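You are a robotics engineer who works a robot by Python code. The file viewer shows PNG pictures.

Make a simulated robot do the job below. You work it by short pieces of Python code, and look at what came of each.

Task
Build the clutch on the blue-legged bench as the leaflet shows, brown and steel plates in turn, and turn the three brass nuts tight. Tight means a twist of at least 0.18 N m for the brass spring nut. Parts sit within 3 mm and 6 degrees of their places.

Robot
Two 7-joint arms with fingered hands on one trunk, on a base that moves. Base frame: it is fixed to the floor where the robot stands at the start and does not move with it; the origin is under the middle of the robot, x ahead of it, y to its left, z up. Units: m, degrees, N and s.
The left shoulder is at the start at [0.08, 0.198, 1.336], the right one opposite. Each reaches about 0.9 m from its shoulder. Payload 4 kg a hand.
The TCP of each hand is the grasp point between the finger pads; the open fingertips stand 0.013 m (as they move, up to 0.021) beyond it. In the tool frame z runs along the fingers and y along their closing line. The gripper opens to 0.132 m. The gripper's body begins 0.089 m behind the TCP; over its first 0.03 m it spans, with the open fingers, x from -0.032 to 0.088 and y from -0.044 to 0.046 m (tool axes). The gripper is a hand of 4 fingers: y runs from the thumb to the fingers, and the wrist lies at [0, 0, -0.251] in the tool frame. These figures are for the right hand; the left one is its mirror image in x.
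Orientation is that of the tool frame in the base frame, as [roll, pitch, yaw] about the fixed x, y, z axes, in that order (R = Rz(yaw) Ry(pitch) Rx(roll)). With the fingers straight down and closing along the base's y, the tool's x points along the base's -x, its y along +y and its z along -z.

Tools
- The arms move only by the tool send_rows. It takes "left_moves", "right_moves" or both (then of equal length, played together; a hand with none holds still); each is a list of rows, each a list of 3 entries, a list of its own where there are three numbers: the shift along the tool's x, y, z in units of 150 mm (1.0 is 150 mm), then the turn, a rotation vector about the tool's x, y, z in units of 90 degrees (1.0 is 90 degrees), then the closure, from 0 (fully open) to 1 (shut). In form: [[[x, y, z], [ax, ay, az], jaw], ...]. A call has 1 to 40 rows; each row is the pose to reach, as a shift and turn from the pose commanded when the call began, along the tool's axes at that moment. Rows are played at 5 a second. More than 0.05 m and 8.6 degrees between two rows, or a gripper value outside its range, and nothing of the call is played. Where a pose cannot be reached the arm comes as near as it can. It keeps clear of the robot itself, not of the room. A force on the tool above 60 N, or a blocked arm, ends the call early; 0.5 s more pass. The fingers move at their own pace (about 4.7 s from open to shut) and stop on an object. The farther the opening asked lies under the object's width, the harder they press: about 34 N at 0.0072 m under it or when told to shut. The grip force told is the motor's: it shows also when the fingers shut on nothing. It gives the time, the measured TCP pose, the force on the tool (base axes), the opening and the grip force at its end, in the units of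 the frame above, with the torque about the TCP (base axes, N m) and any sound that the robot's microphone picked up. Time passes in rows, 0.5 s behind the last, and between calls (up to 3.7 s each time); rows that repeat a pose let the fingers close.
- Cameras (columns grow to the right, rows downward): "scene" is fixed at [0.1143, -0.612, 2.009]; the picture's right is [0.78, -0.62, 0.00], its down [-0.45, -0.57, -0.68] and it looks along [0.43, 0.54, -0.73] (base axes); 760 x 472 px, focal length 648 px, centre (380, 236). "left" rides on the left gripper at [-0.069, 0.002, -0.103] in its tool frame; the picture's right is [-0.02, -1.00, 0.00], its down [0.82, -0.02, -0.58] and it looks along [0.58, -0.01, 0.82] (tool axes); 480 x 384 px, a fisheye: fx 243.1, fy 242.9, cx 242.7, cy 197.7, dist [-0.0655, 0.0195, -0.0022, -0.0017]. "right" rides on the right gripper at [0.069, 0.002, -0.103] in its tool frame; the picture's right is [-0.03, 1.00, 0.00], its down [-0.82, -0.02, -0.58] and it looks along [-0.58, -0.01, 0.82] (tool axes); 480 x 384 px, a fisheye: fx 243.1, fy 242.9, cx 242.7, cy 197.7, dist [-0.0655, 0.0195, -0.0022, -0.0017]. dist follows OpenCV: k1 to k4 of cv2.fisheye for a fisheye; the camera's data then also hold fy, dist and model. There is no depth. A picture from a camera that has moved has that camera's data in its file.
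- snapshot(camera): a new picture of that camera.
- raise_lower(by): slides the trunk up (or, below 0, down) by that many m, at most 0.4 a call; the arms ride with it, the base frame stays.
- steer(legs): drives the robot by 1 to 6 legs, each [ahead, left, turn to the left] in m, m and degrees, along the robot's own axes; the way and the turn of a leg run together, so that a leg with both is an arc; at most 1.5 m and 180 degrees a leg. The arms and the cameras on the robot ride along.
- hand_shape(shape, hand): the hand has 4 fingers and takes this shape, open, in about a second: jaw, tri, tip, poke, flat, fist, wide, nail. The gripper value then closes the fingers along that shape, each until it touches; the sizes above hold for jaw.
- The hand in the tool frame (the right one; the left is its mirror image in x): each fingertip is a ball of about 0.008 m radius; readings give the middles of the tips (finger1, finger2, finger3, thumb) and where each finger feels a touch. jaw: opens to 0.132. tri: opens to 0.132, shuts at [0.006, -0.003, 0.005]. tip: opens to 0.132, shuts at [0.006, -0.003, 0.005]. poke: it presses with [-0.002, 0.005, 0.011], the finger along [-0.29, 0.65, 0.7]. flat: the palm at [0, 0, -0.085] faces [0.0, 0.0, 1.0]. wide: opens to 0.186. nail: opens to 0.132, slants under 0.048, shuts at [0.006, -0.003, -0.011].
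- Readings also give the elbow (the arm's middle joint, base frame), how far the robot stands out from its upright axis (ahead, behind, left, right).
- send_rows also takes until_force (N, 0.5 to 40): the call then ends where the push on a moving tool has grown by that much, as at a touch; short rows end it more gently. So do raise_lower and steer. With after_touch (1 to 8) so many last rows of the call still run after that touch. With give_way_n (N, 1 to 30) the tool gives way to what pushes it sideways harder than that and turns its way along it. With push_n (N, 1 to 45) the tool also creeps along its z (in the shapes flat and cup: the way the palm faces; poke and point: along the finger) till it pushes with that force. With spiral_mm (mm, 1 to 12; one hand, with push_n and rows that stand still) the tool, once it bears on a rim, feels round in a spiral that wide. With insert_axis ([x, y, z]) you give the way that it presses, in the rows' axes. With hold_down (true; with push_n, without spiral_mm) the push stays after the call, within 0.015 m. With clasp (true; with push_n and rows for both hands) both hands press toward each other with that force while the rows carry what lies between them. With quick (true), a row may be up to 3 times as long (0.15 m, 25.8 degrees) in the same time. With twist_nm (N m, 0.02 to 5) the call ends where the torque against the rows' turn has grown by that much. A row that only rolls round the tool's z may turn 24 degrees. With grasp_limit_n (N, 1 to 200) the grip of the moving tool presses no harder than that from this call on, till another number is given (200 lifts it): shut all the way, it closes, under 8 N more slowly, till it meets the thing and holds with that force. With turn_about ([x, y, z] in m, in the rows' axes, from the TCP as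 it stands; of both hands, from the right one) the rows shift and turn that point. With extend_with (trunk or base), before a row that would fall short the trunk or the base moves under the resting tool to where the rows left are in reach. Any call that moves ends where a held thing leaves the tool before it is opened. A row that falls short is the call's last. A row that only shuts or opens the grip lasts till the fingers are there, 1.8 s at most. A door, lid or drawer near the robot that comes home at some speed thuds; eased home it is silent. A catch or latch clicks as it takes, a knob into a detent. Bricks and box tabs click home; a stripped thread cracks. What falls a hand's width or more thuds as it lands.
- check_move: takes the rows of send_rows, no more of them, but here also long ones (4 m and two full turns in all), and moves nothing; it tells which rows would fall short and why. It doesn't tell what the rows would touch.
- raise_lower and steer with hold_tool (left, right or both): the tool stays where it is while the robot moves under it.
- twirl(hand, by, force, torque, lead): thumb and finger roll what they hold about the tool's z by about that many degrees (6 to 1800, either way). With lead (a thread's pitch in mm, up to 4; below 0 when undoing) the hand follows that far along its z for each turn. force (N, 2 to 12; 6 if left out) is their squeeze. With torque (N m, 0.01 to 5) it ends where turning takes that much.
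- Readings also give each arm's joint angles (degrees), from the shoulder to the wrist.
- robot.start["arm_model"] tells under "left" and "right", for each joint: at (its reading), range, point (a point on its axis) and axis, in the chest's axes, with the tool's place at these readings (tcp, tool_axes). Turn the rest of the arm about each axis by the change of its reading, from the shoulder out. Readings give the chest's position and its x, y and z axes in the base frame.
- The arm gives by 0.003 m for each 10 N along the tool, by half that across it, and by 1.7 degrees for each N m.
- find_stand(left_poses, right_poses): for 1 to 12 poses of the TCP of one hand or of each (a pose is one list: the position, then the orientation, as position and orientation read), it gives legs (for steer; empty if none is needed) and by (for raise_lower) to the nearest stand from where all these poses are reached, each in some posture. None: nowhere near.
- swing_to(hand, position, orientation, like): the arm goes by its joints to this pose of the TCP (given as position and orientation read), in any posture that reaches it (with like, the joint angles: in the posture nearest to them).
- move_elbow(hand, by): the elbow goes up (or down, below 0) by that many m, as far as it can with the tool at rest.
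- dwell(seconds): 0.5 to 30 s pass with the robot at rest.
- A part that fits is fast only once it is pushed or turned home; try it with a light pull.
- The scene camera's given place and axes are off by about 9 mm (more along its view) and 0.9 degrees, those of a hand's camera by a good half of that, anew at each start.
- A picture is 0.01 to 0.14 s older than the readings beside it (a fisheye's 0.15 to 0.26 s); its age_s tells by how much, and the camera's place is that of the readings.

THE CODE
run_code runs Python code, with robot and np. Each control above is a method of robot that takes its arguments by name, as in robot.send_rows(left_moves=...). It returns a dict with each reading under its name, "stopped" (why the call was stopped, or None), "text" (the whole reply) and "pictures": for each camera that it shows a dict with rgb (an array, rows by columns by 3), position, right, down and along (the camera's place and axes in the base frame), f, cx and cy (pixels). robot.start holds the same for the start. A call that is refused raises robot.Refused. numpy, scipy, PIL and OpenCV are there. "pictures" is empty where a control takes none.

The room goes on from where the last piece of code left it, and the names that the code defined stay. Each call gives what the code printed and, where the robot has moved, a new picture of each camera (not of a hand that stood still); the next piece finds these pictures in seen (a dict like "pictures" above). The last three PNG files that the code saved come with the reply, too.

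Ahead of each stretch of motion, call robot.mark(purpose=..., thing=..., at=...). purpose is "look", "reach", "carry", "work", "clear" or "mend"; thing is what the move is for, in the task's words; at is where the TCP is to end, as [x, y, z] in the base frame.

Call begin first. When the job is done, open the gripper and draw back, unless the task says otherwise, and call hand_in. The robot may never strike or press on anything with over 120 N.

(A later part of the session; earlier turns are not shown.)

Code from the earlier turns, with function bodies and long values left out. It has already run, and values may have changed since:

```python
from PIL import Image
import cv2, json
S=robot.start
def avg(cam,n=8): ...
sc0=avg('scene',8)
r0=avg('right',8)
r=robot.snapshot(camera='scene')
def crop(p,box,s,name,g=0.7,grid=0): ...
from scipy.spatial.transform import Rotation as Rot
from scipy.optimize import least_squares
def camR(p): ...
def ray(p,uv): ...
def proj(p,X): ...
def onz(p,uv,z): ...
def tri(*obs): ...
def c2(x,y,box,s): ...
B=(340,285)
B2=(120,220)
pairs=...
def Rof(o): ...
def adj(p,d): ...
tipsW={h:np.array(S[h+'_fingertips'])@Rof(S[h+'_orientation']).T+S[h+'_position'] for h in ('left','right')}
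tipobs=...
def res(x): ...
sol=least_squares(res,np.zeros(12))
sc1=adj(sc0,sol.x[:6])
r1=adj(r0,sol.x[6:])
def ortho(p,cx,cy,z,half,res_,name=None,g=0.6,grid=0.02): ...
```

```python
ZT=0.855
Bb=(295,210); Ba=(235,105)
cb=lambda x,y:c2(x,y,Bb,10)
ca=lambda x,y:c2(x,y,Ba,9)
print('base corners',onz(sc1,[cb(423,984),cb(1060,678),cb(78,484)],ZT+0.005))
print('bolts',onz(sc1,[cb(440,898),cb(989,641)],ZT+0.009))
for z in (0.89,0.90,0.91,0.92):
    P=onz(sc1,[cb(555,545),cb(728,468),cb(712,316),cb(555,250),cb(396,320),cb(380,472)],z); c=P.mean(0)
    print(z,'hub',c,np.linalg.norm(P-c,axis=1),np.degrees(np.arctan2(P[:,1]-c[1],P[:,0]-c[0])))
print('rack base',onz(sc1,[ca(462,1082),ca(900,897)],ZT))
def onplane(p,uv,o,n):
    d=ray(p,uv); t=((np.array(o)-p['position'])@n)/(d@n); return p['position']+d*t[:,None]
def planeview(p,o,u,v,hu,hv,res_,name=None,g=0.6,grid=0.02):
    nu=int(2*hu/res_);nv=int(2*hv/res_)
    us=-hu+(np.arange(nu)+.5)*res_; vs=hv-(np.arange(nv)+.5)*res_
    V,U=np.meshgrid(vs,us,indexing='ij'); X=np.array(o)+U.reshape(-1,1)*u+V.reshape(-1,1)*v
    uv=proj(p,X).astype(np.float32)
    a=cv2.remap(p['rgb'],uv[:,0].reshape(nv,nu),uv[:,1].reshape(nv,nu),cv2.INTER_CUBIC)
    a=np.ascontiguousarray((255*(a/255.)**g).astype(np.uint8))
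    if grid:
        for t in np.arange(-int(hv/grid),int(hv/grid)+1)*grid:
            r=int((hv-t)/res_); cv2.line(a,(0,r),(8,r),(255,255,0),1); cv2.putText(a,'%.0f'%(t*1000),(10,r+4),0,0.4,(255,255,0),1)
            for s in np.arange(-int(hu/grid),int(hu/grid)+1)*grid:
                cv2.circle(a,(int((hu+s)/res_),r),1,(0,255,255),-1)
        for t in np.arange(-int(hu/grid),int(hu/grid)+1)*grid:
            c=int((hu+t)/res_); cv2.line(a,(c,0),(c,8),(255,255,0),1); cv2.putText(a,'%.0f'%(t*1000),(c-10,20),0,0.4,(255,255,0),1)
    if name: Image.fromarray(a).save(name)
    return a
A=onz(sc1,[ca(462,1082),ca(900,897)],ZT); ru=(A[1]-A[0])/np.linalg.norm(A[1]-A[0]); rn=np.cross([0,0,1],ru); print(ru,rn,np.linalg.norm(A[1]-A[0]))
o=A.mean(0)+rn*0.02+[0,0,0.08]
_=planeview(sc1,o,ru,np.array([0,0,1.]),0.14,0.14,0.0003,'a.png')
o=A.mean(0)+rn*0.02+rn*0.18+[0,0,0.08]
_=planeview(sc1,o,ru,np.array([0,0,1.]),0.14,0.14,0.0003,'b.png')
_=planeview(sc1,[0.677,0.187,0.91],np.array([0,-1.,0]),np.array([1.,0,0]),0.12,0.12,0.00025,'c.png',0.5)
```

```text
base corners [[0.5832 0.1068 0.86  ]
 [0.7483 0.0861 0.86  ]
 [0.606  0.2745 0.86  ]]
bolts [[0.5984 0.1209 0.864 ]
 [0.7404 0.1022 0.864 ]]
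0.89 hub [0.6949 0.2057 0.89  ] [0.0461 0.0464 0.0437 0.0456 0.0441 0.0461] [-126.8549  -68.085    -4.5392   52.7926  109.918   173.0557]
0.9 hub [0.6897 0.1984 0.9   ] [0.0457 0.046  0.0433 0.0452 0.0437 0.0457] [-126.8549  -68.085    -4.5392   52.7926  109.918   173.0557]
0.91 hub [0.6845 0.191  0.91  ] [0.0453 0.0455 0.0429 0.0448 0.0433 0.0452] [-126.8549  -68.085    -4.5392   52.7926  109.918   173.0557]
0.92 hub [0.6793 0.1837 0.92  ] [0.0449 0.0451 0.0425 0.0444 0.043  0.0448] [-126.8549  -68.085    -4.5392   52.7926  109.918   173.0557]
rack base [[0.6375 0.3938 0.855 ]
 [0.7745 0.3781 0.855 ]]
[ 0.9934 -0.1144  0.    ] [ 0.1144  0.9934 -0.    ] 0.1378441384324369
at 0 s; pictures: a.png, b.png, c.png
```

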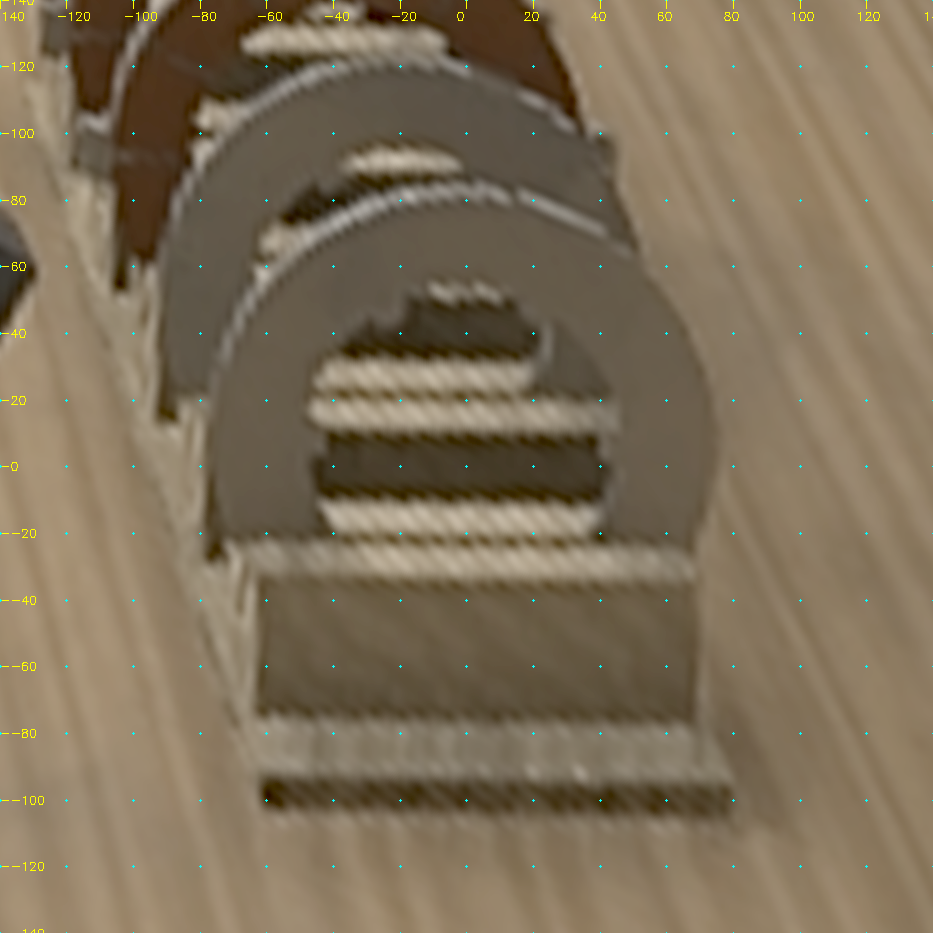

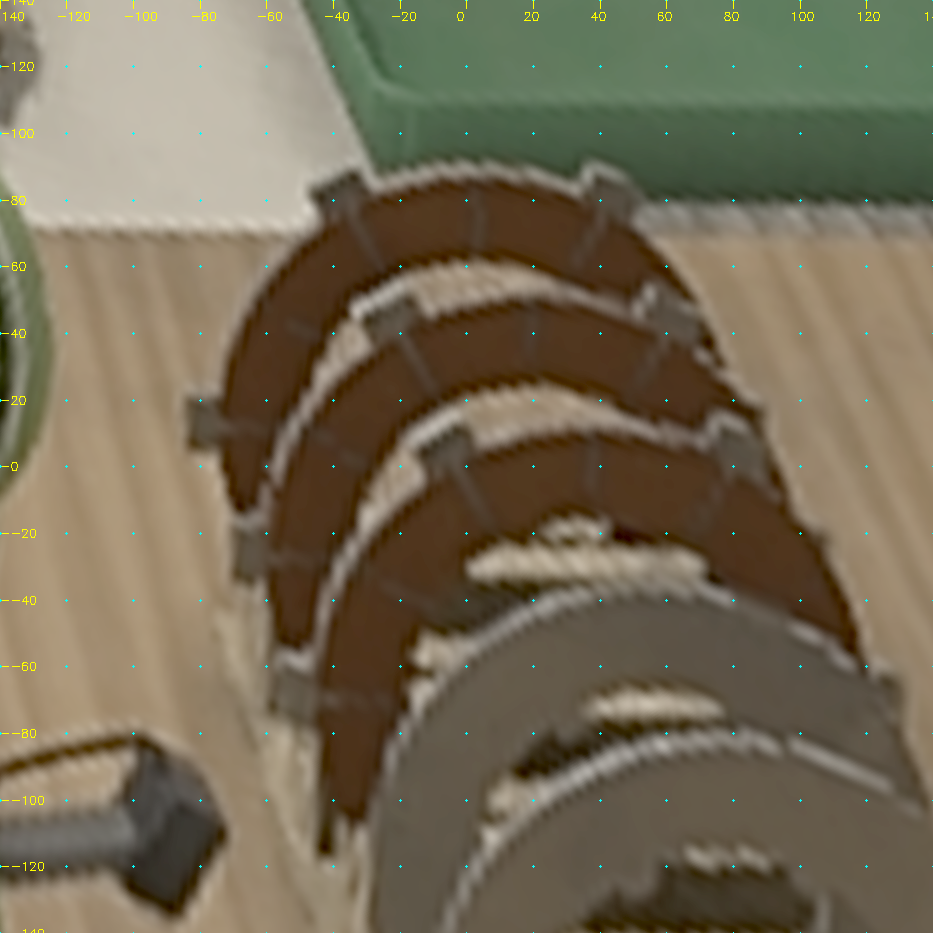

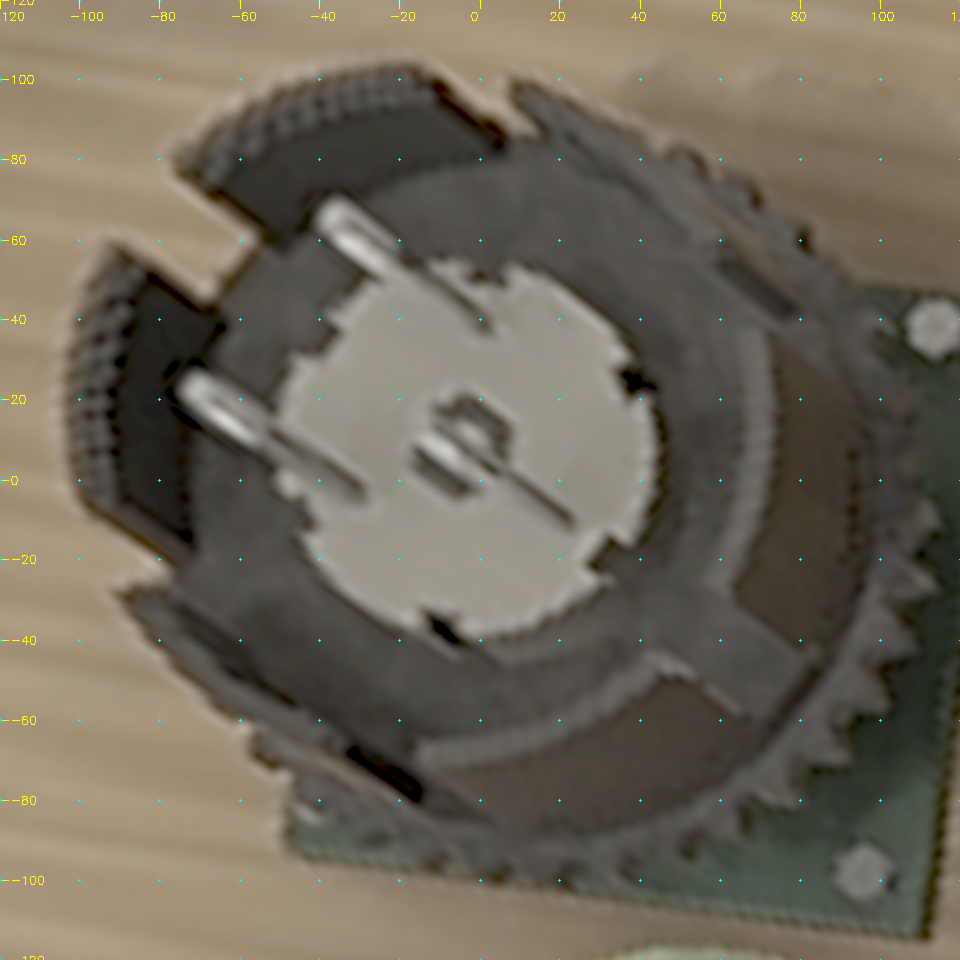

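```python
AM=S['arm_model']
def fk(h,q,chest=None,cR=None,pts=False):
    m=AM[h]; R=np.eye(3); t=np.zeros(3); P=[]
    for i in range(7):
        a=np.array(m['axis'][i]); p=np.array(m['point'][i]); P.append(R@p+t)
        Ri=Rot.from_rotvec(a/np.linalg.norm(a)*np.radians(q[i]-m['at'][i])).as_matrix()
        t=R@(p-Ri@p)+t; R=R@Ri
    pos=R@np.array(m['tcp'])+t; Rt=R@np.array(m['tool_axes']).T; P=np.array(P)
    if chest is not None: pos=cR@pos+chest; Rt=cR@Rt; P=P@cR.T+chest
    return (pos,Rt,P) if pts else (pos,Rt)
def ik(h,pos,R,q0,chest,cR):
    lo,hi=np.array(AM[h]['range']).T; q0=np.clip(q0,lo+.01,hi-.01)
    def f(q):
        p,Rt=fk(h,q,chest,cR); return np.r_[(p-pos)*1000,Rot.from_matrix(Rt@R.T).as_rotvec()*300,(q-q0)*0.02]
    s=least_squares(f,q0,bounds=(lo,hi)); return s.x,np.linalg.norm(s.fun[:6])
Rz=lambda a:Rot.from_euler('z',a,degrees=True).as_matrix()
Rx=lambda a:Rot.from_euler('x',a,degrees=True).as_matrix()
Ry=lambda a:Rot.from_euler('y',a,degrees=True).as_matrix()
DOWN=np.diag([-1.,1,-1])
az=lambda a:np.array([np.cos(np.radians(a)),np.sin(np.radians(a)),0])
EZ=np.array([0,0,1.])
eul=lambda R:Rot.from_matrix(R).as_euler('xyz',degrees=True)
def torows(p0,R0,poses):
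    return [[list(map(float,R0.T@(np.array(p)-p0)/0.15)),list(map(float,Rot.from_matrix(R0.T@R).as_rotvec()/(np.pi/2))),float(j)] for p,R,j in poses]
C=np.array([0.678,0.184,0.92])
rack0=A.mean(0)+rn*0.02
def Rplace(azh,tilt): return Rz(azh-90)@Rx(-(90-tilt))@DOWN
print(Rplace(143,15))
Rpick=Rz(-7)@DOWN
def slerp(Ra,Rb,t): return Ra@Rot.from_rotvec(t*Rot.from_matrix(Ra.T@Rb).as_rotvec()).as_matrix()
for base in [(0.08,0.15,-7,0),(0.12,0.15,-7,0),(0.12,0.10,0,0),(0.12,0.10,0,-0.1)]:
  cR=Rz(base[2]); ch=np.array([base[0],base[1],1.3375+base[3]])
  for azh in (143,203):
    q=np.array(S['left_joint angles']); 
    pk=rack0+rn*0.18+[0,0,0.145]
    way=[(pk,Rpick),(pk+[0,0,0.17],Rpick),(C+az(azh)*0.06+[0,0,0.13],Rplace(azh,15)),(C+az(azh)*0.06+[0,0,0.03],Rplace(azh,15)),(C+az(azh)*0.11+[0,0,0.04],Rplace(azh,15))]
    p,R=fk('left',q,ch,cR); print(base,azh)
    for pw,Rw in way:
        em=0
        for t in np.linspace(0,1,7)[1:]:
            q,e=ik('left',p+(pw-p)*t,slerp(R,Rw,t),q,ch,cR); em=max(em,e)
        p,R=pw,Rw; print('   ',q.round(0),round(em,1),fk('left',q,ch,cR,True)[2][3])
```

```text
[[-0.6018 -0.2067  0.7714]
 [-0.7986  0.1558 -0.5813]
 [ 0.     -0.9659 -0.2588]]
(0.08, 0.15, -7, 0) 143
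    [  31.   48.   27.   28.   47. -130.  105.] 0.0 [0.451  0.4584 1.2161]
    [  31.   64.   40.   10.   60. -148.  119.] 0.0 [0.4601 0.4626 1.3363]
    [ 14. -59.  80.  77.  77. -57. 131.] 0.0 [0.1313 0.3301 1.1072]
    [ 14. -49.  65.  69.  87. -52. 112.] 0.0 [0.1373 0.3308 1.0762]
    [ 23. -57.  66.  76.  91. -62. 112.] 0.0 [0.1065 0.3149 1.0865]
(0.08, 0.15, -7, 0) 203
    [  31.   48.   27.   28.   47. -130.  105.] 0.0 [0.451  0.4584 1.2161]
    [  31.   64.   40.   10.   60. -148.  119.] 0.0 [0.4601 0.4626 1.3363]
    [ -1. -66.  80.  72.  16.  -6. 172.] 202.0 [0.1055 0.3473 1.1154]
    [-44. -34.  84.  27.  77.  85.  74.] 200.0 [0.218  0.2913 1.1182]
    [-52. -39.  88.  28.  75.  95.  71.] 0.0 [0.2054 0.2964 1.1246]
(0.12, 0.15, -7, 0) 143
    [  33.   33.   41.   34.   53. -139.  110.] 0.0 [0.4589 0.4523 1.1883]
    [  33.   50.   59.    7.   69. -158.  125.] 0.0 [0.469  0.4573 1.3182]
    [ 15. -63.  71.  92.  78. -60. 132.] 0.0 [0.1324 0.3235 1.0991]
    [ 15. -53.  57.  82.  87. -53. 114.] 0.0 [0.1372 0.3242 1.0713]
    [ 26. -60.  57.  88.  93. -66. 113.] 0.0 [0.1113 0.2979 1.0841]
(0.12, 0.15, -7, 0) 203
    [  33.   33.   41.   34.   53. -139.  110.] 0.0 [0.4589 0.4523 1.1883]
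    [  33.   50.   59.    7.   69. -158.  125.] 0.0 [0.469  0.4573 1.3182]
    [  0. -66.  61.  96.  18. -11. 172.] 206.2 [0.0905 0.3517 1.0989]
    [-50. -41.  84.  35.  76.  92.  72.] 204.5 [0.2396 0.3092 1.1129]
    [-59. -44.  87.  35.  72. 104.  68.] 0.0 [0.2327 0.3125 1.1196]
(0.12, 0.1, 0, 0) 143
    [  28.   49.   26.   28.   47. -129.  101.] 0.0 [0.4604 0.4392 1.2175]
    [  28.   65.   38.   10.   60. -148.  115.] 0.0 [0.4691 0.4439 1.3371]
    [ 16. -62.  80.  79.  85. -67. 128.] 0.0 [0.1413 0.2805 1.1102]
    [ 16. -52.  67.  69.  92. -62. 111.] 0.0 [0.1482 0.2825 1.0813]
    [ 27. -59.  69.  74.  97. -74. 112.] 0.0 [0.1282 0.2619 1.0913]
(0.12, 0.1, 0, 0) 203
    [  28.   49.   26.   28.   47. -129.  101.] 0.0 [0.4604 0.4392 1.2175]
    [  28.   65.   38.   10.   60. -148.  115.] 0.0 [0.4691 0.4439 1.3371]
    [ -3. -66.  66.  91.  17. -11. 172.] 183.0 [0.0808 0.304  1.1013]
    [-49. -46.  89.  33.  78.  82.  76.] 181.3 [0.211  0.2828 1.1238]
    [-58. -52.  93.  35.  75.  94.  73.] 0.0 [0.2021 0.2914 1.1319]
(0.12, 0.1, 0, -0.1) 143
    [  28.   55.   32.   25.   59. -147.  114.] 0.0 [0.4687 0.4436 1.169 ]
    [  28.   87.   23.    6.   67. -156.  122.] 0.0 [0.4738 0.4464 1.3204]
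    [ 16. -53.  75.  97.  79. -81. 154.] 11.5 [0.1647 0.2873 0.9949]
    [ 16. -50.  63.  92.  83. -71. 136.] 0.0 [0.1439 0.2813 0.9738]
    [ 27. -56.  64.  97.  91. -82. 136.] 0.0 [0.1243 0.2599 0.9825]
(0.12, 0.1, 0, -0.1) 203
    [  28.   55.   32.   25.   59. -147.  114.] 0.0 [0.4687 0.4436 1.169 ]
    [  28.   87.   23.    6.   67. -156.  122.] 0.0 [0.4738 0.4464 1.3204]
    [ -1. -66.  65. 107.  22. -26. 172.] 195.0 [0.0771 0.2985 1.0006]
    [ -3. -66.  66.  91.  17. -11. 172.] 192.8 [0.0808 0.304  1.0013]
    [ -3. -66.  49. 111.  19. -15. 172.] 197.1 [0.0293 0.307  0.9983]
at 0 s; pictures: none, as the robot has not moved
```

```python
off=np.array([0.11,0.11,0])
pk=rack0+rn*0.18+[0,0,0.145]; azh=143
way=[(np.array([0.58,0.45,1.08]),Rpick),(pk+[0,0,0.08],Rpick),(pk,Rpick),(pk+[0,0,0.17],Rpick),(C+az(azh)*0.06+[0,0,0.13],Rplace(azh,15)),(C+az(azh)*0.06+[0,0,0.03],Rplace(azh,15)),(C+az(azh)*0.06+[0,0,0.03],Rplace(azh,0)),(C+az(azh)*0.11+[0,0,0.03],Rplace(azh,0))]
p0=np.array(S['left_position']);R0=Rof(S['left_orientation'])
r=robot.check_move(left_moves=torows(p0,R0,[(p-off,R,0) for p,R in way])); print(r)
p0=np.array(S['right_position']);R0=Rof(S['right_orientation'])
for yaw in (-60,0,60):
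  Rr=Rz(yaw)@DOWN
  way=[(np.array([0.63,-0.19,0.98]),Rr),(np.array([0.63,-0.19,0.89]),Rr),(np.array([0.63,-0.19,1.03]),Rr),(C+[0.02,0.02,0.12],Rr),(C+[0.02,0.02,0.02],Rr)]
  r=robot.check_move(right_moves=torows(p0,R0,[(p-off,R,0) for p,R in way])); print(r['text'])
print([m for m in dir(robot) if not m.startswith('_')])
```

```text
{'stopped': None, 'text': 'left hand would fall short: row 1, 2, 5 (row 1: joint 3, 6 at its end (1 is at the shoulder); short by 0.067 m and 4.0 degrees; another posture of the arm reaches the last pose; with extend_with the robot looks for a place from which the rows are in reach)\nleft fingertips at the last pose, as now bent (base frame): [[0.493, 0.151, 0.877], [0.471, 0.123, 0.877], [0.471, 0.122, 1.025], [0.493, 0.151, 1.025]]', 'left hand would fall short': 'row 1, 2, 5 (row 1: joint 3, 6 at its end (1 is at the shoulder); short by 0.067 m and 4.0 degrees; another posture of the arm reaches the last pose; with extend_with the robot looks for a place from which the rows are in reach)', 'left fingertips at the last pose, as now bent (base frame)': [[0.493, 0.151, 0.877], [0.471, 0.123, 0.877], [0.471, 0.122, 1.025], [0.493, 0.151, 1.025]], 'pictures': {}}
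every row is in reach
right fingertips at the last pose, as now bent (base frame): [[0.643, 0.147, 0.935], [0.661, 0.116, 0.935], [0.533, 0.042, 0.935], [0.515, 0.073, 0.935]]
every row is in reach
right fingertips at the last pose, as now bent (base frame): [[0.569, 0.168, 0.935], [0.605, 0.168, 0.935], [0.606, 0.02, 0.935], [0.57, 0.02, 0.935]]
every row is in reach
right fingertips at the last pose, as now bent (base frame): [[0.514, 0.116, 0.935], [0.532, 0.147, 0.935], [0.661, 0.073, 0.935], [0.643, 0.042, 0.935]]
['Refused', 'start']
at 0 s; pictures: scene
```

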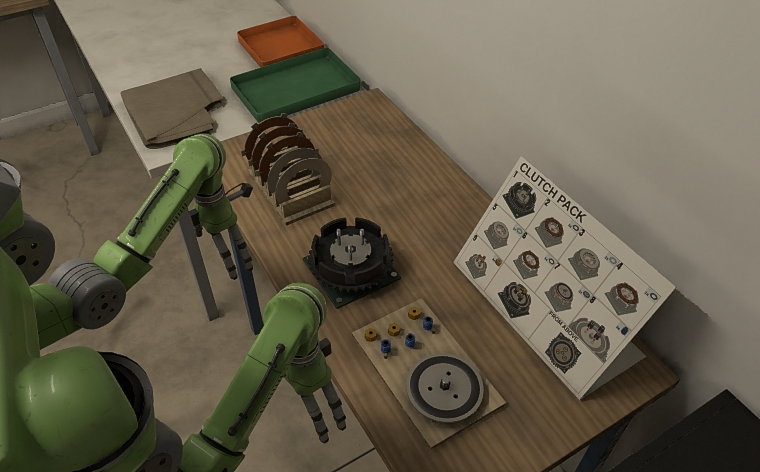

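```python
def interp(p,R,way,n):
    out=[]
    for pw,Rw in way:
        for t in np.linspace(0,1,n+1)[1:]: out.append((p+(pw-p)*t,slerp(R,Rw,t)))
        p,R=pw,Rw
    return out
p0=np.array(S['left_position']);R0=Rof(S['left_orientation'])
for off in ([0.11,0.11,0],[0.11,0.11,0.06],[0.08,0.11,0.0],[0.08,0.11,0.06]):
  off=np.array(off)
  for k in (0,2,4):
    pk=rack0+rn*0.045*k+[0,0,0.145]
    way=[(pk-ru*0.10+[0,0,0.04],Rpick),(pk+[0,0,0.05],Rpick),(pk,Rpick),(pk+[0,0,0.17],Rpick),(C+az(azh)*0.06+[0,0,0.11],Rplace(azh,15)),(C+az(azh)*0.06+[0,0,0.03],Rplace(azh,15)),(C+az(azh)*0.06+[0,0,0.03],Rplace(azh,0)),(C+az(azh)*0.11+[0,0,0.03],Rplace(azh,0))]
    w=interp(p0+off,R0,way,5)
    r=robot.check_move(left_moves=torows(p0,R0,[(p-off,R,0.8) for p,R in w])); print(off,k,r['text'].split('\n')[0])
```

```text
[0.11 0.11 0.  ] 0 left hand would fall short: row 25 (row 25: the arm would meet the robot's body; short by 0.039 m and 14.0 degrees; another posture of the arm reaches the last pose; with extend_with the robot looks for a place from which the rows are in reach)
[0.11 0.11 0.  ] 2 left hand would fall short: row 25 (row 25: the arm would meet the robot's body; short by 0.05 m and 14.0 degrees; another posture of the arm reaches the last pose; with extend_with the robot looks for a place from which the rows are in reach)
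[0.11 0.11 0.  ] 4 left hand would fall short: row 25 (row 25: the arm would meet the robot's body; short by 0.063 m and 14.0 degrees; another posture of the arm reaches the last pose; with extend_with the robot looks for a place from which the rows are in reach)
[0.11 0.11 0.06] 0 left hand would fall short: row 25 (row 25: the arm would meet the robot's body; short by 0.04 m and 15.0 degrees; another posture of the arm reaches the last pose; with extend_with the robot looks for a place from which the rows are in reach)
[0.11 0.11 0.06] 2 left hand would fall short: row 25 (row 25: the arm would meet the robot's body; short by 0.04 m and 12.0 degrees; another posture of the arm reaches the last pose; with extend_with the robot looks for a place from which the rows are in reach)
[0.11 0.11 0.06] 4 left hand would fall short: row 25 (row 25: the arm would meet the robot's body; short by 0.071 m and 16.0 degrees; another posture of the arm reaches the last pose; with extend_with the robot looks for a place from which the rows are in reach)
[0.08 0.11 0.  ] 0 left hand would fall short: row 25 (row 25: the arm would meet the robot's body; short by 0.017 m and 6.0 degrees; another posture of the arm reaches the last pose; with extend_with the robot looks for a place from which the rows are in reach)
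[0.08 0.11 0.  ] 2 left hand would fall short: row 25 (row 25: the arm would meet the robot's body; short by 0.028 m and 8.0 degrees; another posture of the arm reaches the last pose; with extend_with the robot looks for a place from which the rows are in reach)
[0.08 0.11 0.  ] 4 left hand would fall short: row 25 (row 25: the arm would meet the robot's body; short by 0.035 m and 8.0 degrees; another posture of the arm reaches the last pose; with extend_with the robot looks for a place from which the rows are in reach)
[0.08 0.11 0.06] 0 every row is in reach
[0.08 0.11 0.06] 2 every row is in reach
[0.08 0.11 0.06] 4 left hand would fall short: row 25 (row 25: the arm would meet the robot's body; short by 0.026 m and 6.0 degrees; another posture of the arm reaches the last pose; with extend_with the robot looks for a place from which the rows are in reach)
at 0 s; pictures: scene
```

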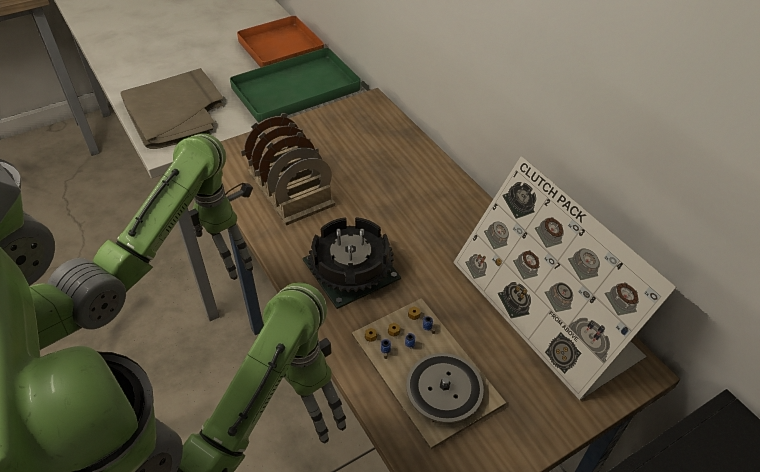

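```python
Rpick=Rz(-7)@Ry(-60)@DOWN; print(Rpick)
def emu(h,base,way,n=4):
    Rb=Rz(base[2]); ob=np.array([base[0],base[1],base[3]])
    p0=np.array(S[h+'_position']);R0=Rof(S[h+'_orientation'])
    w=interp(p0,R0,[(Rb.T@(p-ob),Rb.T@R) for p,R in way],n)
    r=robot.check_move(**{h+'_moves':torows(p0,R0,[(p,R,0.8) for p,R in w])}); return r['text'].split('\n')[0][:170]
for base in [(0.06,0.11,10,0),(0.07,0.12,5,0),(0.07,0.10,0,0)]:
  cR=Rz(base[2]); ch=np.array([base[0],base[1],1.3375+base[3]])
  for flip in (0,180):
   for k in (0,4):
    q=np.array(S['left_joint angles']); 
    pk=rack0+rn*0.045*k+[0,0,0.085]-Rpick[:,2]*0.063
    F=Rz(flip)
    way=[(pk-Rpick[:,2]*0.06,Rpick),(pk,Rpick),(pk+[0,0,0.17],Rpick),(C+az(azh)*0.06+[0,0,0.11],Rplace(azh,15)@F),(C+az(azh)*0.06+[0,0,0.03],Rplace(azh,15)@F),(C+az(azh)*0.11+[0,0,0.03],Rplace(azh,5)@F)]
    p,R=fk('left',q,ch,cR); print(base,flip,k,emu('left',base,way,6))
    if k==4:
      for pw,Rw in way:
        em=0
        for t in np.linspace(0,1,7)[1:]:
            q,e=ik('left',p+(pw-p)*t,slerp(R,Rw,t),q,ch,cR); em=max(em,e)
        p,R=pw,Rw; print('   ',q.round(0),round(em,1),fk('left',q,ch,cR,True)[2][3])
  Rr=DOWN
  way=[(np.array([0.63,-0.19,0.98]),Rr),(np.array([0.63,-0.19,0.89]),Rr),(np.array([0.63,-0.19,1.03]),Rr),(C+[0.03,0.02,0.12],Rr),(C+[0.03,0.02,0.02],Rr),(C+[0.06,0.04,0.0],Rr)]
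  print('right',emu('right',base,way))
```

```text
[[-0.4963  0.1219  0.8596]
 [ 0.0609  0.9925 -0.1055]
 [-0.866   0.     -0.5   ]]
(0.06, 0.11, 10, 0) 0 0 every row is in reach
(0.06, 0.11, 10, 0) 0 4 every row is in reach
    [ 35.  -3.  44.  67.  71. -82.  60.] 0.0 [0.1948 0.4103 1.0674]
    [ 30.   6.  37.  58.  66. -72.  55.] 0.0 [0.2246 0.4204 1.0724]
    [ 30.   9.  54.  61.  68. -93.  79.] 0.0 [0.2499 0.4417 1.1267]
    [ -2. -30.  59.  73.  76. -62. 136.] 0.0 [0.1339 0.3223 1.0632]
    [ -2. -24.  48.  67.  83. -55. 120.] 0.0 [0.1337 0.3223 1.0455]
    [  6. -27.  41.  71. 104. -62. 104.] 0.0 [0.1011 0.3173 1.0335]
(0.06, 0.11, 10, 0) 180 0 every row is in reach
(0.06, 0.11, 10, 0) 180 4 every row is in reach
    [ 35.  -3.  44.  67.  71. -82.  60.] 0.0 [0.1948 0.4103 1.0674]
    [ 30.   6.  37.  58.  66. -72.  55.] 0.0 [0.2246 0.4204 1.0724]
    [ 30.   9.  54.  61.  68. -93.  79.] 0.0 [0.2499 0.4417 1.1267]
    [ -2. -14.  30.  95.  73. -67. -35.] 0.0 [0.1408 0.3233 1.0226]
    [ -2. -12.  21.  88.  79. -58. -51.] 0.0 [0.1322 0.3221 1.0134]
    [  6. -15.  15.  90. 101. -62. -69.] 0.0 [0.0971 0.3161 1.0077]
right right hand would fall short: row 24 (row 24: the arm is stretched; short by 0.011 m and 0.0 degrees; the last pose is in reach with the trunk moved by -0.05 m; with exten
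(0.07, 0.12, 5, 0) 0 0 every row is in reach
(0.07, 0.12, 5, 0) 0 4 every row is in reach
    [ 42.  -8.  46.  71.  73. -85.  61.] 0.0 [0.2043 0.4031 1.0609]
    [ 37.   0.  39.  64.  68. -75.  56.] 0.0 [0.2316 0.4137 1.0632]
    [ 37.   3.  57.  66.  71. -96.  81.] 0.0 [0.2594 0.4387 1.1169]
    [  3. -36.  60.  79.  76. -61. 136.] 0.0 [0.1337 0.3237 1.0626]
    [  3. -30.  49.  73.  83. -55. 121.] 0.0 [0.1335 0.3236 1.045 ]
    [ 12. -33.  41.  76. 105. -63. 104.] 0.0 [0.1023 0.3146 1.0353]
(0.07, 0.12, 5, 0) 180 0 every row is in reach
(0.07, 0.12, 5, 0) 180 4 every row is in reach
    [ 42.  -8.  46.  71.  73. -85.  61.] 0.0 [0.2043 0.4031 1.0609]
    [ 37.   0.  39.  64.  68. -75.  56.] 0.0 [0.2316 0.4137 1.0632]
    [ 37.   3.  57.  66.  71. -96.  81.] 0.0 [0.2594 0.4387 1.1169]
    [  3. -19.  30. 100.  73. -67. -34.] 0.0 [0.141  0.3247 1.0207]
    [  3. -17.  21.  93.  79. -58. -51.] 0.0 [0.132  0.3234 1.0122]
    [ 12. -20.  15.  94. 101. -63. -70.] 0.0 [0.0981 0.3134 1.0093]
right right hand would fall short: row 23, 24 (row 23: the arm is stretched; short by 0.006 m and 0.0 degrees; the last pose is in reach with the trunk moved by -0.1 m; with ex
(0.07, 0.1, 0, 0) 0 0 every row is in reach
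(0.07, 0.1, 0, 0) 0 4 every row is in reach
    [ 52.  -6.  45.  69.  76. -89.  59.] 0.0 [0.2207 0.3884 1.0636]
    [ 46.   1.  39.  62.  71. -79.  54.] 0.0 [0.2462 0.3982 1.0654]
    [ 46.   4.  56.  65.  75. -99.  79.] 0.0 [0.2715 0.4243 1.1194]
    [ 14. -39.  61.  80.  81. -67. 134.] 0.0 [0.139  0.2949 1.065 ]
    [ 14. -34.  51.  74.  87. -61. 119.] 0.0 [0.1392 0.2949 1.0479]
    [ 23. -35.  44.  75. 107. -70. 105.] 0.0 [0.1149 0.2827 1.0398]
(0.07, 0.1, 0, 0) 180 0 every row is in reach
(0.07, 0.1, 0, 0) 180 4 every row is in reach
    [ 52.  -6.  45.  69.  76. -89.  59.] 0.0 [0.2207 0.3884 1.0636]
    [ 46.   1.  39.  62.  71. -79.  54.] 0.0 [0.2462 0.3982 1.0654]
    [ 46.   4.  56.  65.  75. -99.  79.] 0.0 [0.2715 0.4243 1.1194]
    [ 14. -22.  30. 102.  78. -72. -36.] 0.0 [0.1463 0.2966 1.0211]
    [ 14. -19.  22.  94.  83. -64. -52.] 0.0 [0.1375 0.2945 1.013 ]
    [ 23. -22.  16.  95. 104. -71. -68.] 0.0 [0.1102 0.2807 1.0111]
right right hand would fall short: row 20, 21, 22, 23, 24 (row 20: the arm is stretched; short by 0.009 m and 0.0 degrees; no clear posture reaches the last pose from here; it
at 0 s; pictures: scene
```

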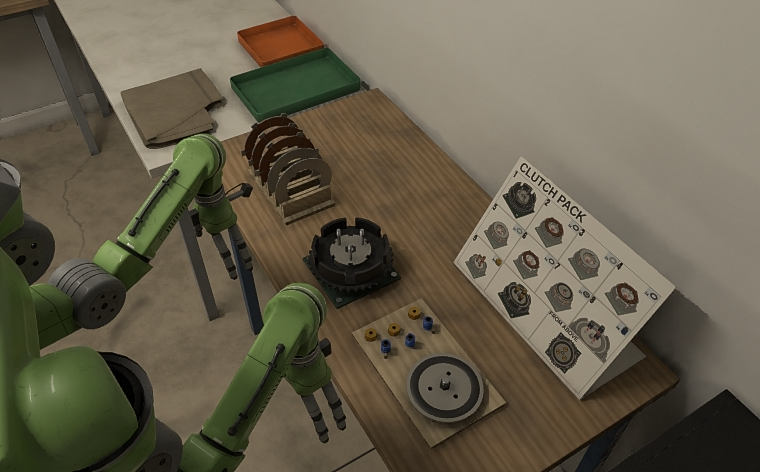

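```python
for base in [(0,0,0,0)]:
  cR=Rz(base[2]); ch=np.array([base[0],base[1],1.3375+base[3]])
  for flip in (0,180):
   for k in (0,2,4):
    q=np.array(S['left_joint angles']); 
    pk=rack0+rn*0.045*k+[0,0,0.085]-Rpick[:,2]*0.063
    F=Rz(flip)
    way=[(pk-Rpick[:,2]*0.06,Rpick),(pk,Rpick),(pk+[0,0,0.17],Rpick),(C+az(azh)*0.06+[0,0,0.11],Rplace(azh,15)@F),(C+az(azh)*0.06+[0,0,0.03],Rplace(azh,15)@F),(C+az(azh)*0.11+[0,0,0.03],Rplace(azh,5)@F)]
    p,R=fk('left',q,ch,cR); print(base,flip,k,emu('left',base,way,6))
    if k==4:
      for pw,Rw in way:
        em=0
        for t in np.linspace(0,1,7)[1:]:
            q,e=ik('left',p+(pw-p)*t,slerp(R,Rw,t),q,ch,cR); em=max(em,e)
        p,R=pw,Rw; print('   ',q.round(0),round(em,1),fk('left',q,ch,cR,True)[2][3])
# leaflet rectified
src=np.float32([[520.3,156],[675.3,286.5],[580.3,399],[453.3,262]]); dst=np.float32([[0,0],[1500,0],[1500,1130],[0,1130]])
a=cv2.warpPerspective(sc0['rgb'],cv2.getPerspectiveTransform(src,dst),(1500,1130),flags=cv2.INTER_CUBIC)
Image.fromarray(np.clip(a*1.5,0,255).astype(np.uint8)).save('a.png')
```

```text
(0, 0, 0, 0) 0 0 every row is in reach
(0, 0, 0, 0) 0 2 every row is in reach
(0, 0, 0, 0) 0 4 every row is in reach
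    [ 52.  26.  28.  44.  76. -81.  47.] 0.0 [0.2198 0.3808 1.1192]
    [ 48.  38.  17.  33.  75. -70.  37.] 0.0 [0.2547 0.3922 1.1401]
    [ 48.  36.  36.  40.  73. -88.  64.] 0.0 [0.26   0.398  1.1862]
    [ 25. -18.  60.  57.  91. -79. 130.] 0.0 [0.1589 0.2352 1.0783]
    [ 25. -13.  50.  51.  95. -74. 116.] 0.0 [0.1616 0.2365 1.0612]
    [ 33. -14.  45.  52. 111. -83. 107.] 0.0 [0.1413 0.2382 1.0488]
(0, 0, 0, 0) 180 0 every row is in reach
(0, 0, 0, 0) 180 2 every row is in reach
(0, 0, 0, 0) 180 4 every row is in reach
    [ 52.  26.  28.  44.  76. -81.  47.] 0.0 [0.2198 0.3808 1.1192]
    [ 48.  38.  17.  33.  75. -70.  37.] 0.0 [0.2547 0.3922 1.1401]
    [ 48.  36.  36.  40.  73. -88.  64.] 0.0 [0.26   0.398  1.1862]
    [ 25.  -3.  27.  84.  89. -83. -40.] 0.0 [0.1643 0.2377 1.0325]
    [ 25.  -0.  19.  76.  92. -77. -55.] 0.0 [0.1586 0.235  1.0231]
    [ 33.  -2.  16.  75. 109. -83. -66.] 0.0 [0.1356 0.2345 1.0151]
at 0 s; pictures: scene, a.png
```

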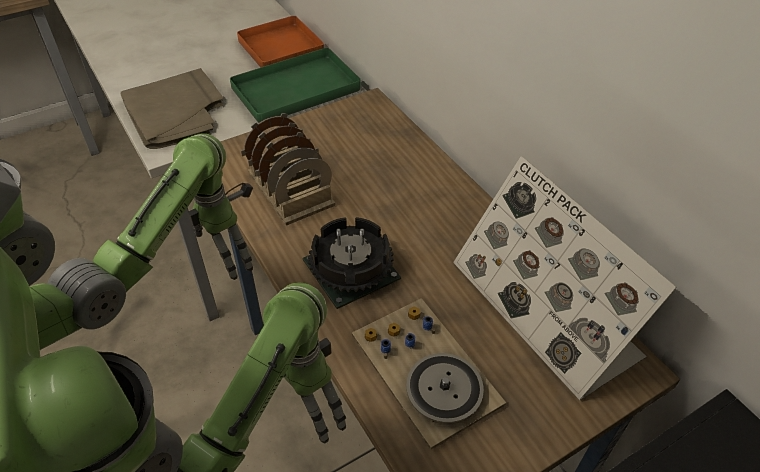

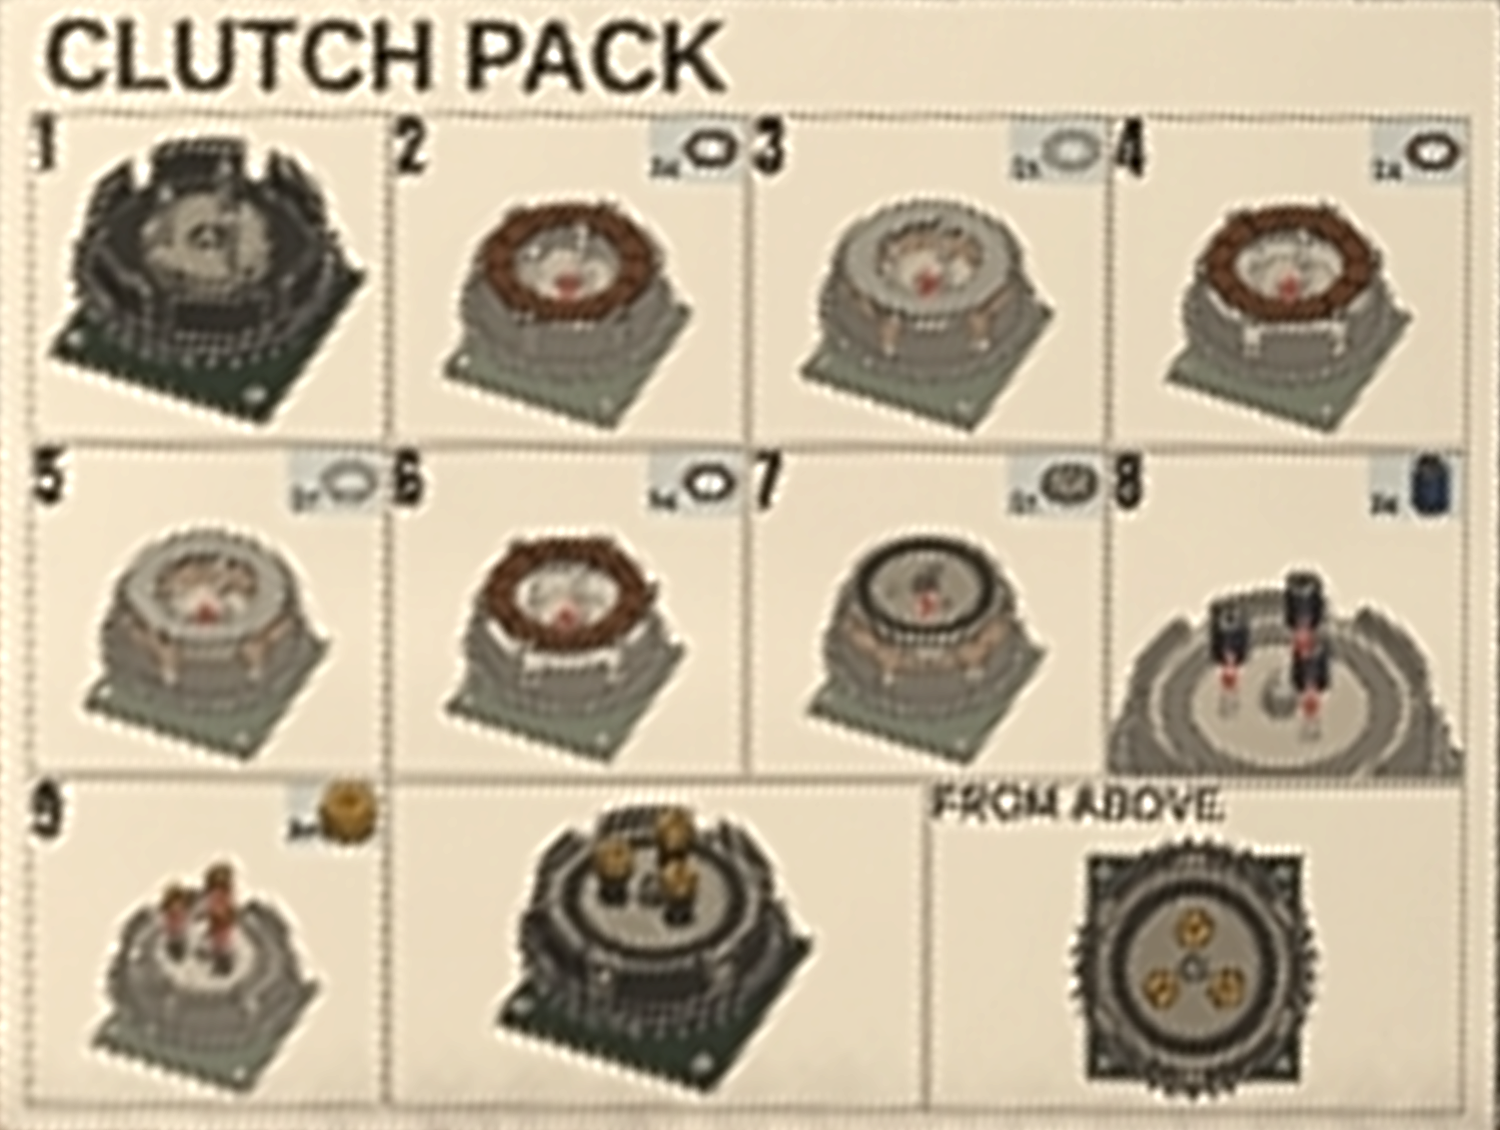

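```python
ST=dict(S); LOG=[]
cmd={h:[np.array(S[h+'_position']),Rof(S[h+'_orientation']),0.0] for h in ('left','right')}
def meas(h): return np.array(ST[h+'_position']),Rof(ST[h+'_orientation'])
def upd(r):
    ST.update({k:v for k,v in r.items() if k!='pictures'}); LOG.append(r['text']); return r
def show(r,h):
    o='right' if h=='left' else 'left'
    print('\n'.join(l for l in r['text'].split('\n') if not l.startswith((o+'_','trunk','robot x','stands','chest axes',h+'_elbow',h+'_shape'))))
def smooth(start,way,vmax=0.04,wmax=7.5,blend=0.5,nmin=1,ease=True):
    # way: list of (p,R,jaw); corners are rounded, pace eased at both ends
    P=[start]+list(way); dense=[];
    for (pa,Ra,ja),(pb,Rb,jb) in zip(P[:-1],P[1:]):
        L=max(np.linalg.norm(pb-pa)/vmax,np.degrees(Rot.from_matrix(Ra.T@Rb).magnitude())/wmax,0.05); n=max(1,int(round(L*20)))
        for t in np.arange(n)/n: dense.append(np.r_[pa+(pb-pa)*t,Rot.from_matrix(slerp(Ra,Rb,t)).as_quat(),ja+(jb-ja)*t])
    dense.append(np.r_[P[-1][0],Rot.from_matrix(P[-1][1]).as_quat(),P[-1][2]]); D=np.array(dense)
    for i in range(1,len(D)):
        if D[i,3:7]@D[i-1,3:7]<0: D[i,3:7]*=-1
    k=int(blend*20*2)
    if k>0:
        D=np.r_[np.repeat(D[:1],2*k,0),D,np.repeat(D[-1:],2*k,0)]
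        D=np.array([np.convolve(D[:,i],np.ones(2*k+1)/(2*k+1),'valid') for i in range(8)]).T
    n=max(nmin,int(np.ceil((len(D)-1)/20))); out=[]
    for t in np.linspace(0,len(D)-1,n+1)[1:]:
        d=np.array([np.interp(t,np.arange(len(D)),D[:,i]) for i in range(8)])
        out.append((d[:3],Rot.from_quat(d[3:7]).as_matrix(),float(np.clip(d[7],0,1))))
    return out
def play(h,poses,quiet=False,**kw):
    p0,R0,_=cmd[h]
    r=upd(robot.send_rows(**{h+'_moves':torows(p0,R0,poses)},**kw))
    if r['stopped'] or 'push_n' in kw or 'give_way_n' in kw:
        cmd[h]=[*meas(h),poses[-1][2]]
    else: cmd[h]=[np.array(poses[-1][0]),poses[-1][1],poses[-1][2]]
    if not quiet:
        show(r,h); p,R=meas(h); print('stopped',r['stopped'],'err mm',(p-poses[-1][0])*1000,'deg',Rot.from_matrix(R@poses[-1][1].T).as_rotvec(degrees=True))
    return r
def move(h,way,vmax=0.04,wmax=7.5,blend=0.5,nmin=1,quiet=False,**kw):
    poses=smooth(tuple(cmd[h]),[(np.array(p,float),R,j) for p,R,j in way],vmax,wmax,blend,nmin)
    c=robot.check_move(**{h+'_moves':torows(cmd[h][0],cmd[h][1],poses[:40])})
    if 'every row' not in c['text']: raise RuntimeError(c['text'])
    while poses:
        r=play(h,poses[:40],quiet,**kw); poses=poses[40:]
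        if r['stopped']: break
    return r
J=lambda gap:1-gap/0.132
PICS={}
def grab(name,cam,h=None,n=6):
    p=avg(cam,n); h=h or cam
    if h in('left','right'): p['tp'],p['tR']=meas(h); p['tips']=np.array(ST[h+'_fingertips']); p['cmd']=(cmd[h][0].copy(),cmd[h][1].copy())
    PICS[name]=p; return p
def mark(purpose,thing,at): robot.mark(purpose=purpose,thing=thing,at=[float(round(v,4)) for v in at])
pc=rack0+rn*0.09+[0,0,0.087]
pre=pc-Rpick[:,2]*0.125
mark('reach','first brown plate',pc-Rpick[:,2]*0.064)
r=move('left',[(pre,Rpick,J(0.024))],nmin=19)
L1=grab('L1','left'); s1=grab('s1','scene','left')
crop(L1,(0,0,480,384),3,'a.png',0.6,grid=20)
```

```text
time_s: 5.0
left_position: [0.6095, 0.508, 1.0072]
left_orientation: [179.8, 59.9, 172.8]
left_ft_force: [0.5, -0.8, -0.3]
left_ft_torque: [0.02, -0.02, 0.02]
left_finger_gap: 0.0231
left_gripper_force: 0.0
left_fingertips: [[-0.0182, 0.0186, 0.0056], [0.0177, 0.0185, 0.0053], [0.0184, -0.0199, 0.0051], [-0.0176, -0.0204, 0.0054]]
left_joint angles: [47.1, 4.3, 40.5, 63.7, 72.2, -84.4, 60.0]
left joints allow a turn about the tool's z of: [230.0, -120.0]
chest position: [0.0015, 0.0008, 1.3315]
stopped None err mm [-1.6332 -0.4077  2.7   ] deg [ 0.1117  0.0869 -0.0269]
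at 5 s; pictures: scene, left, a.png
```

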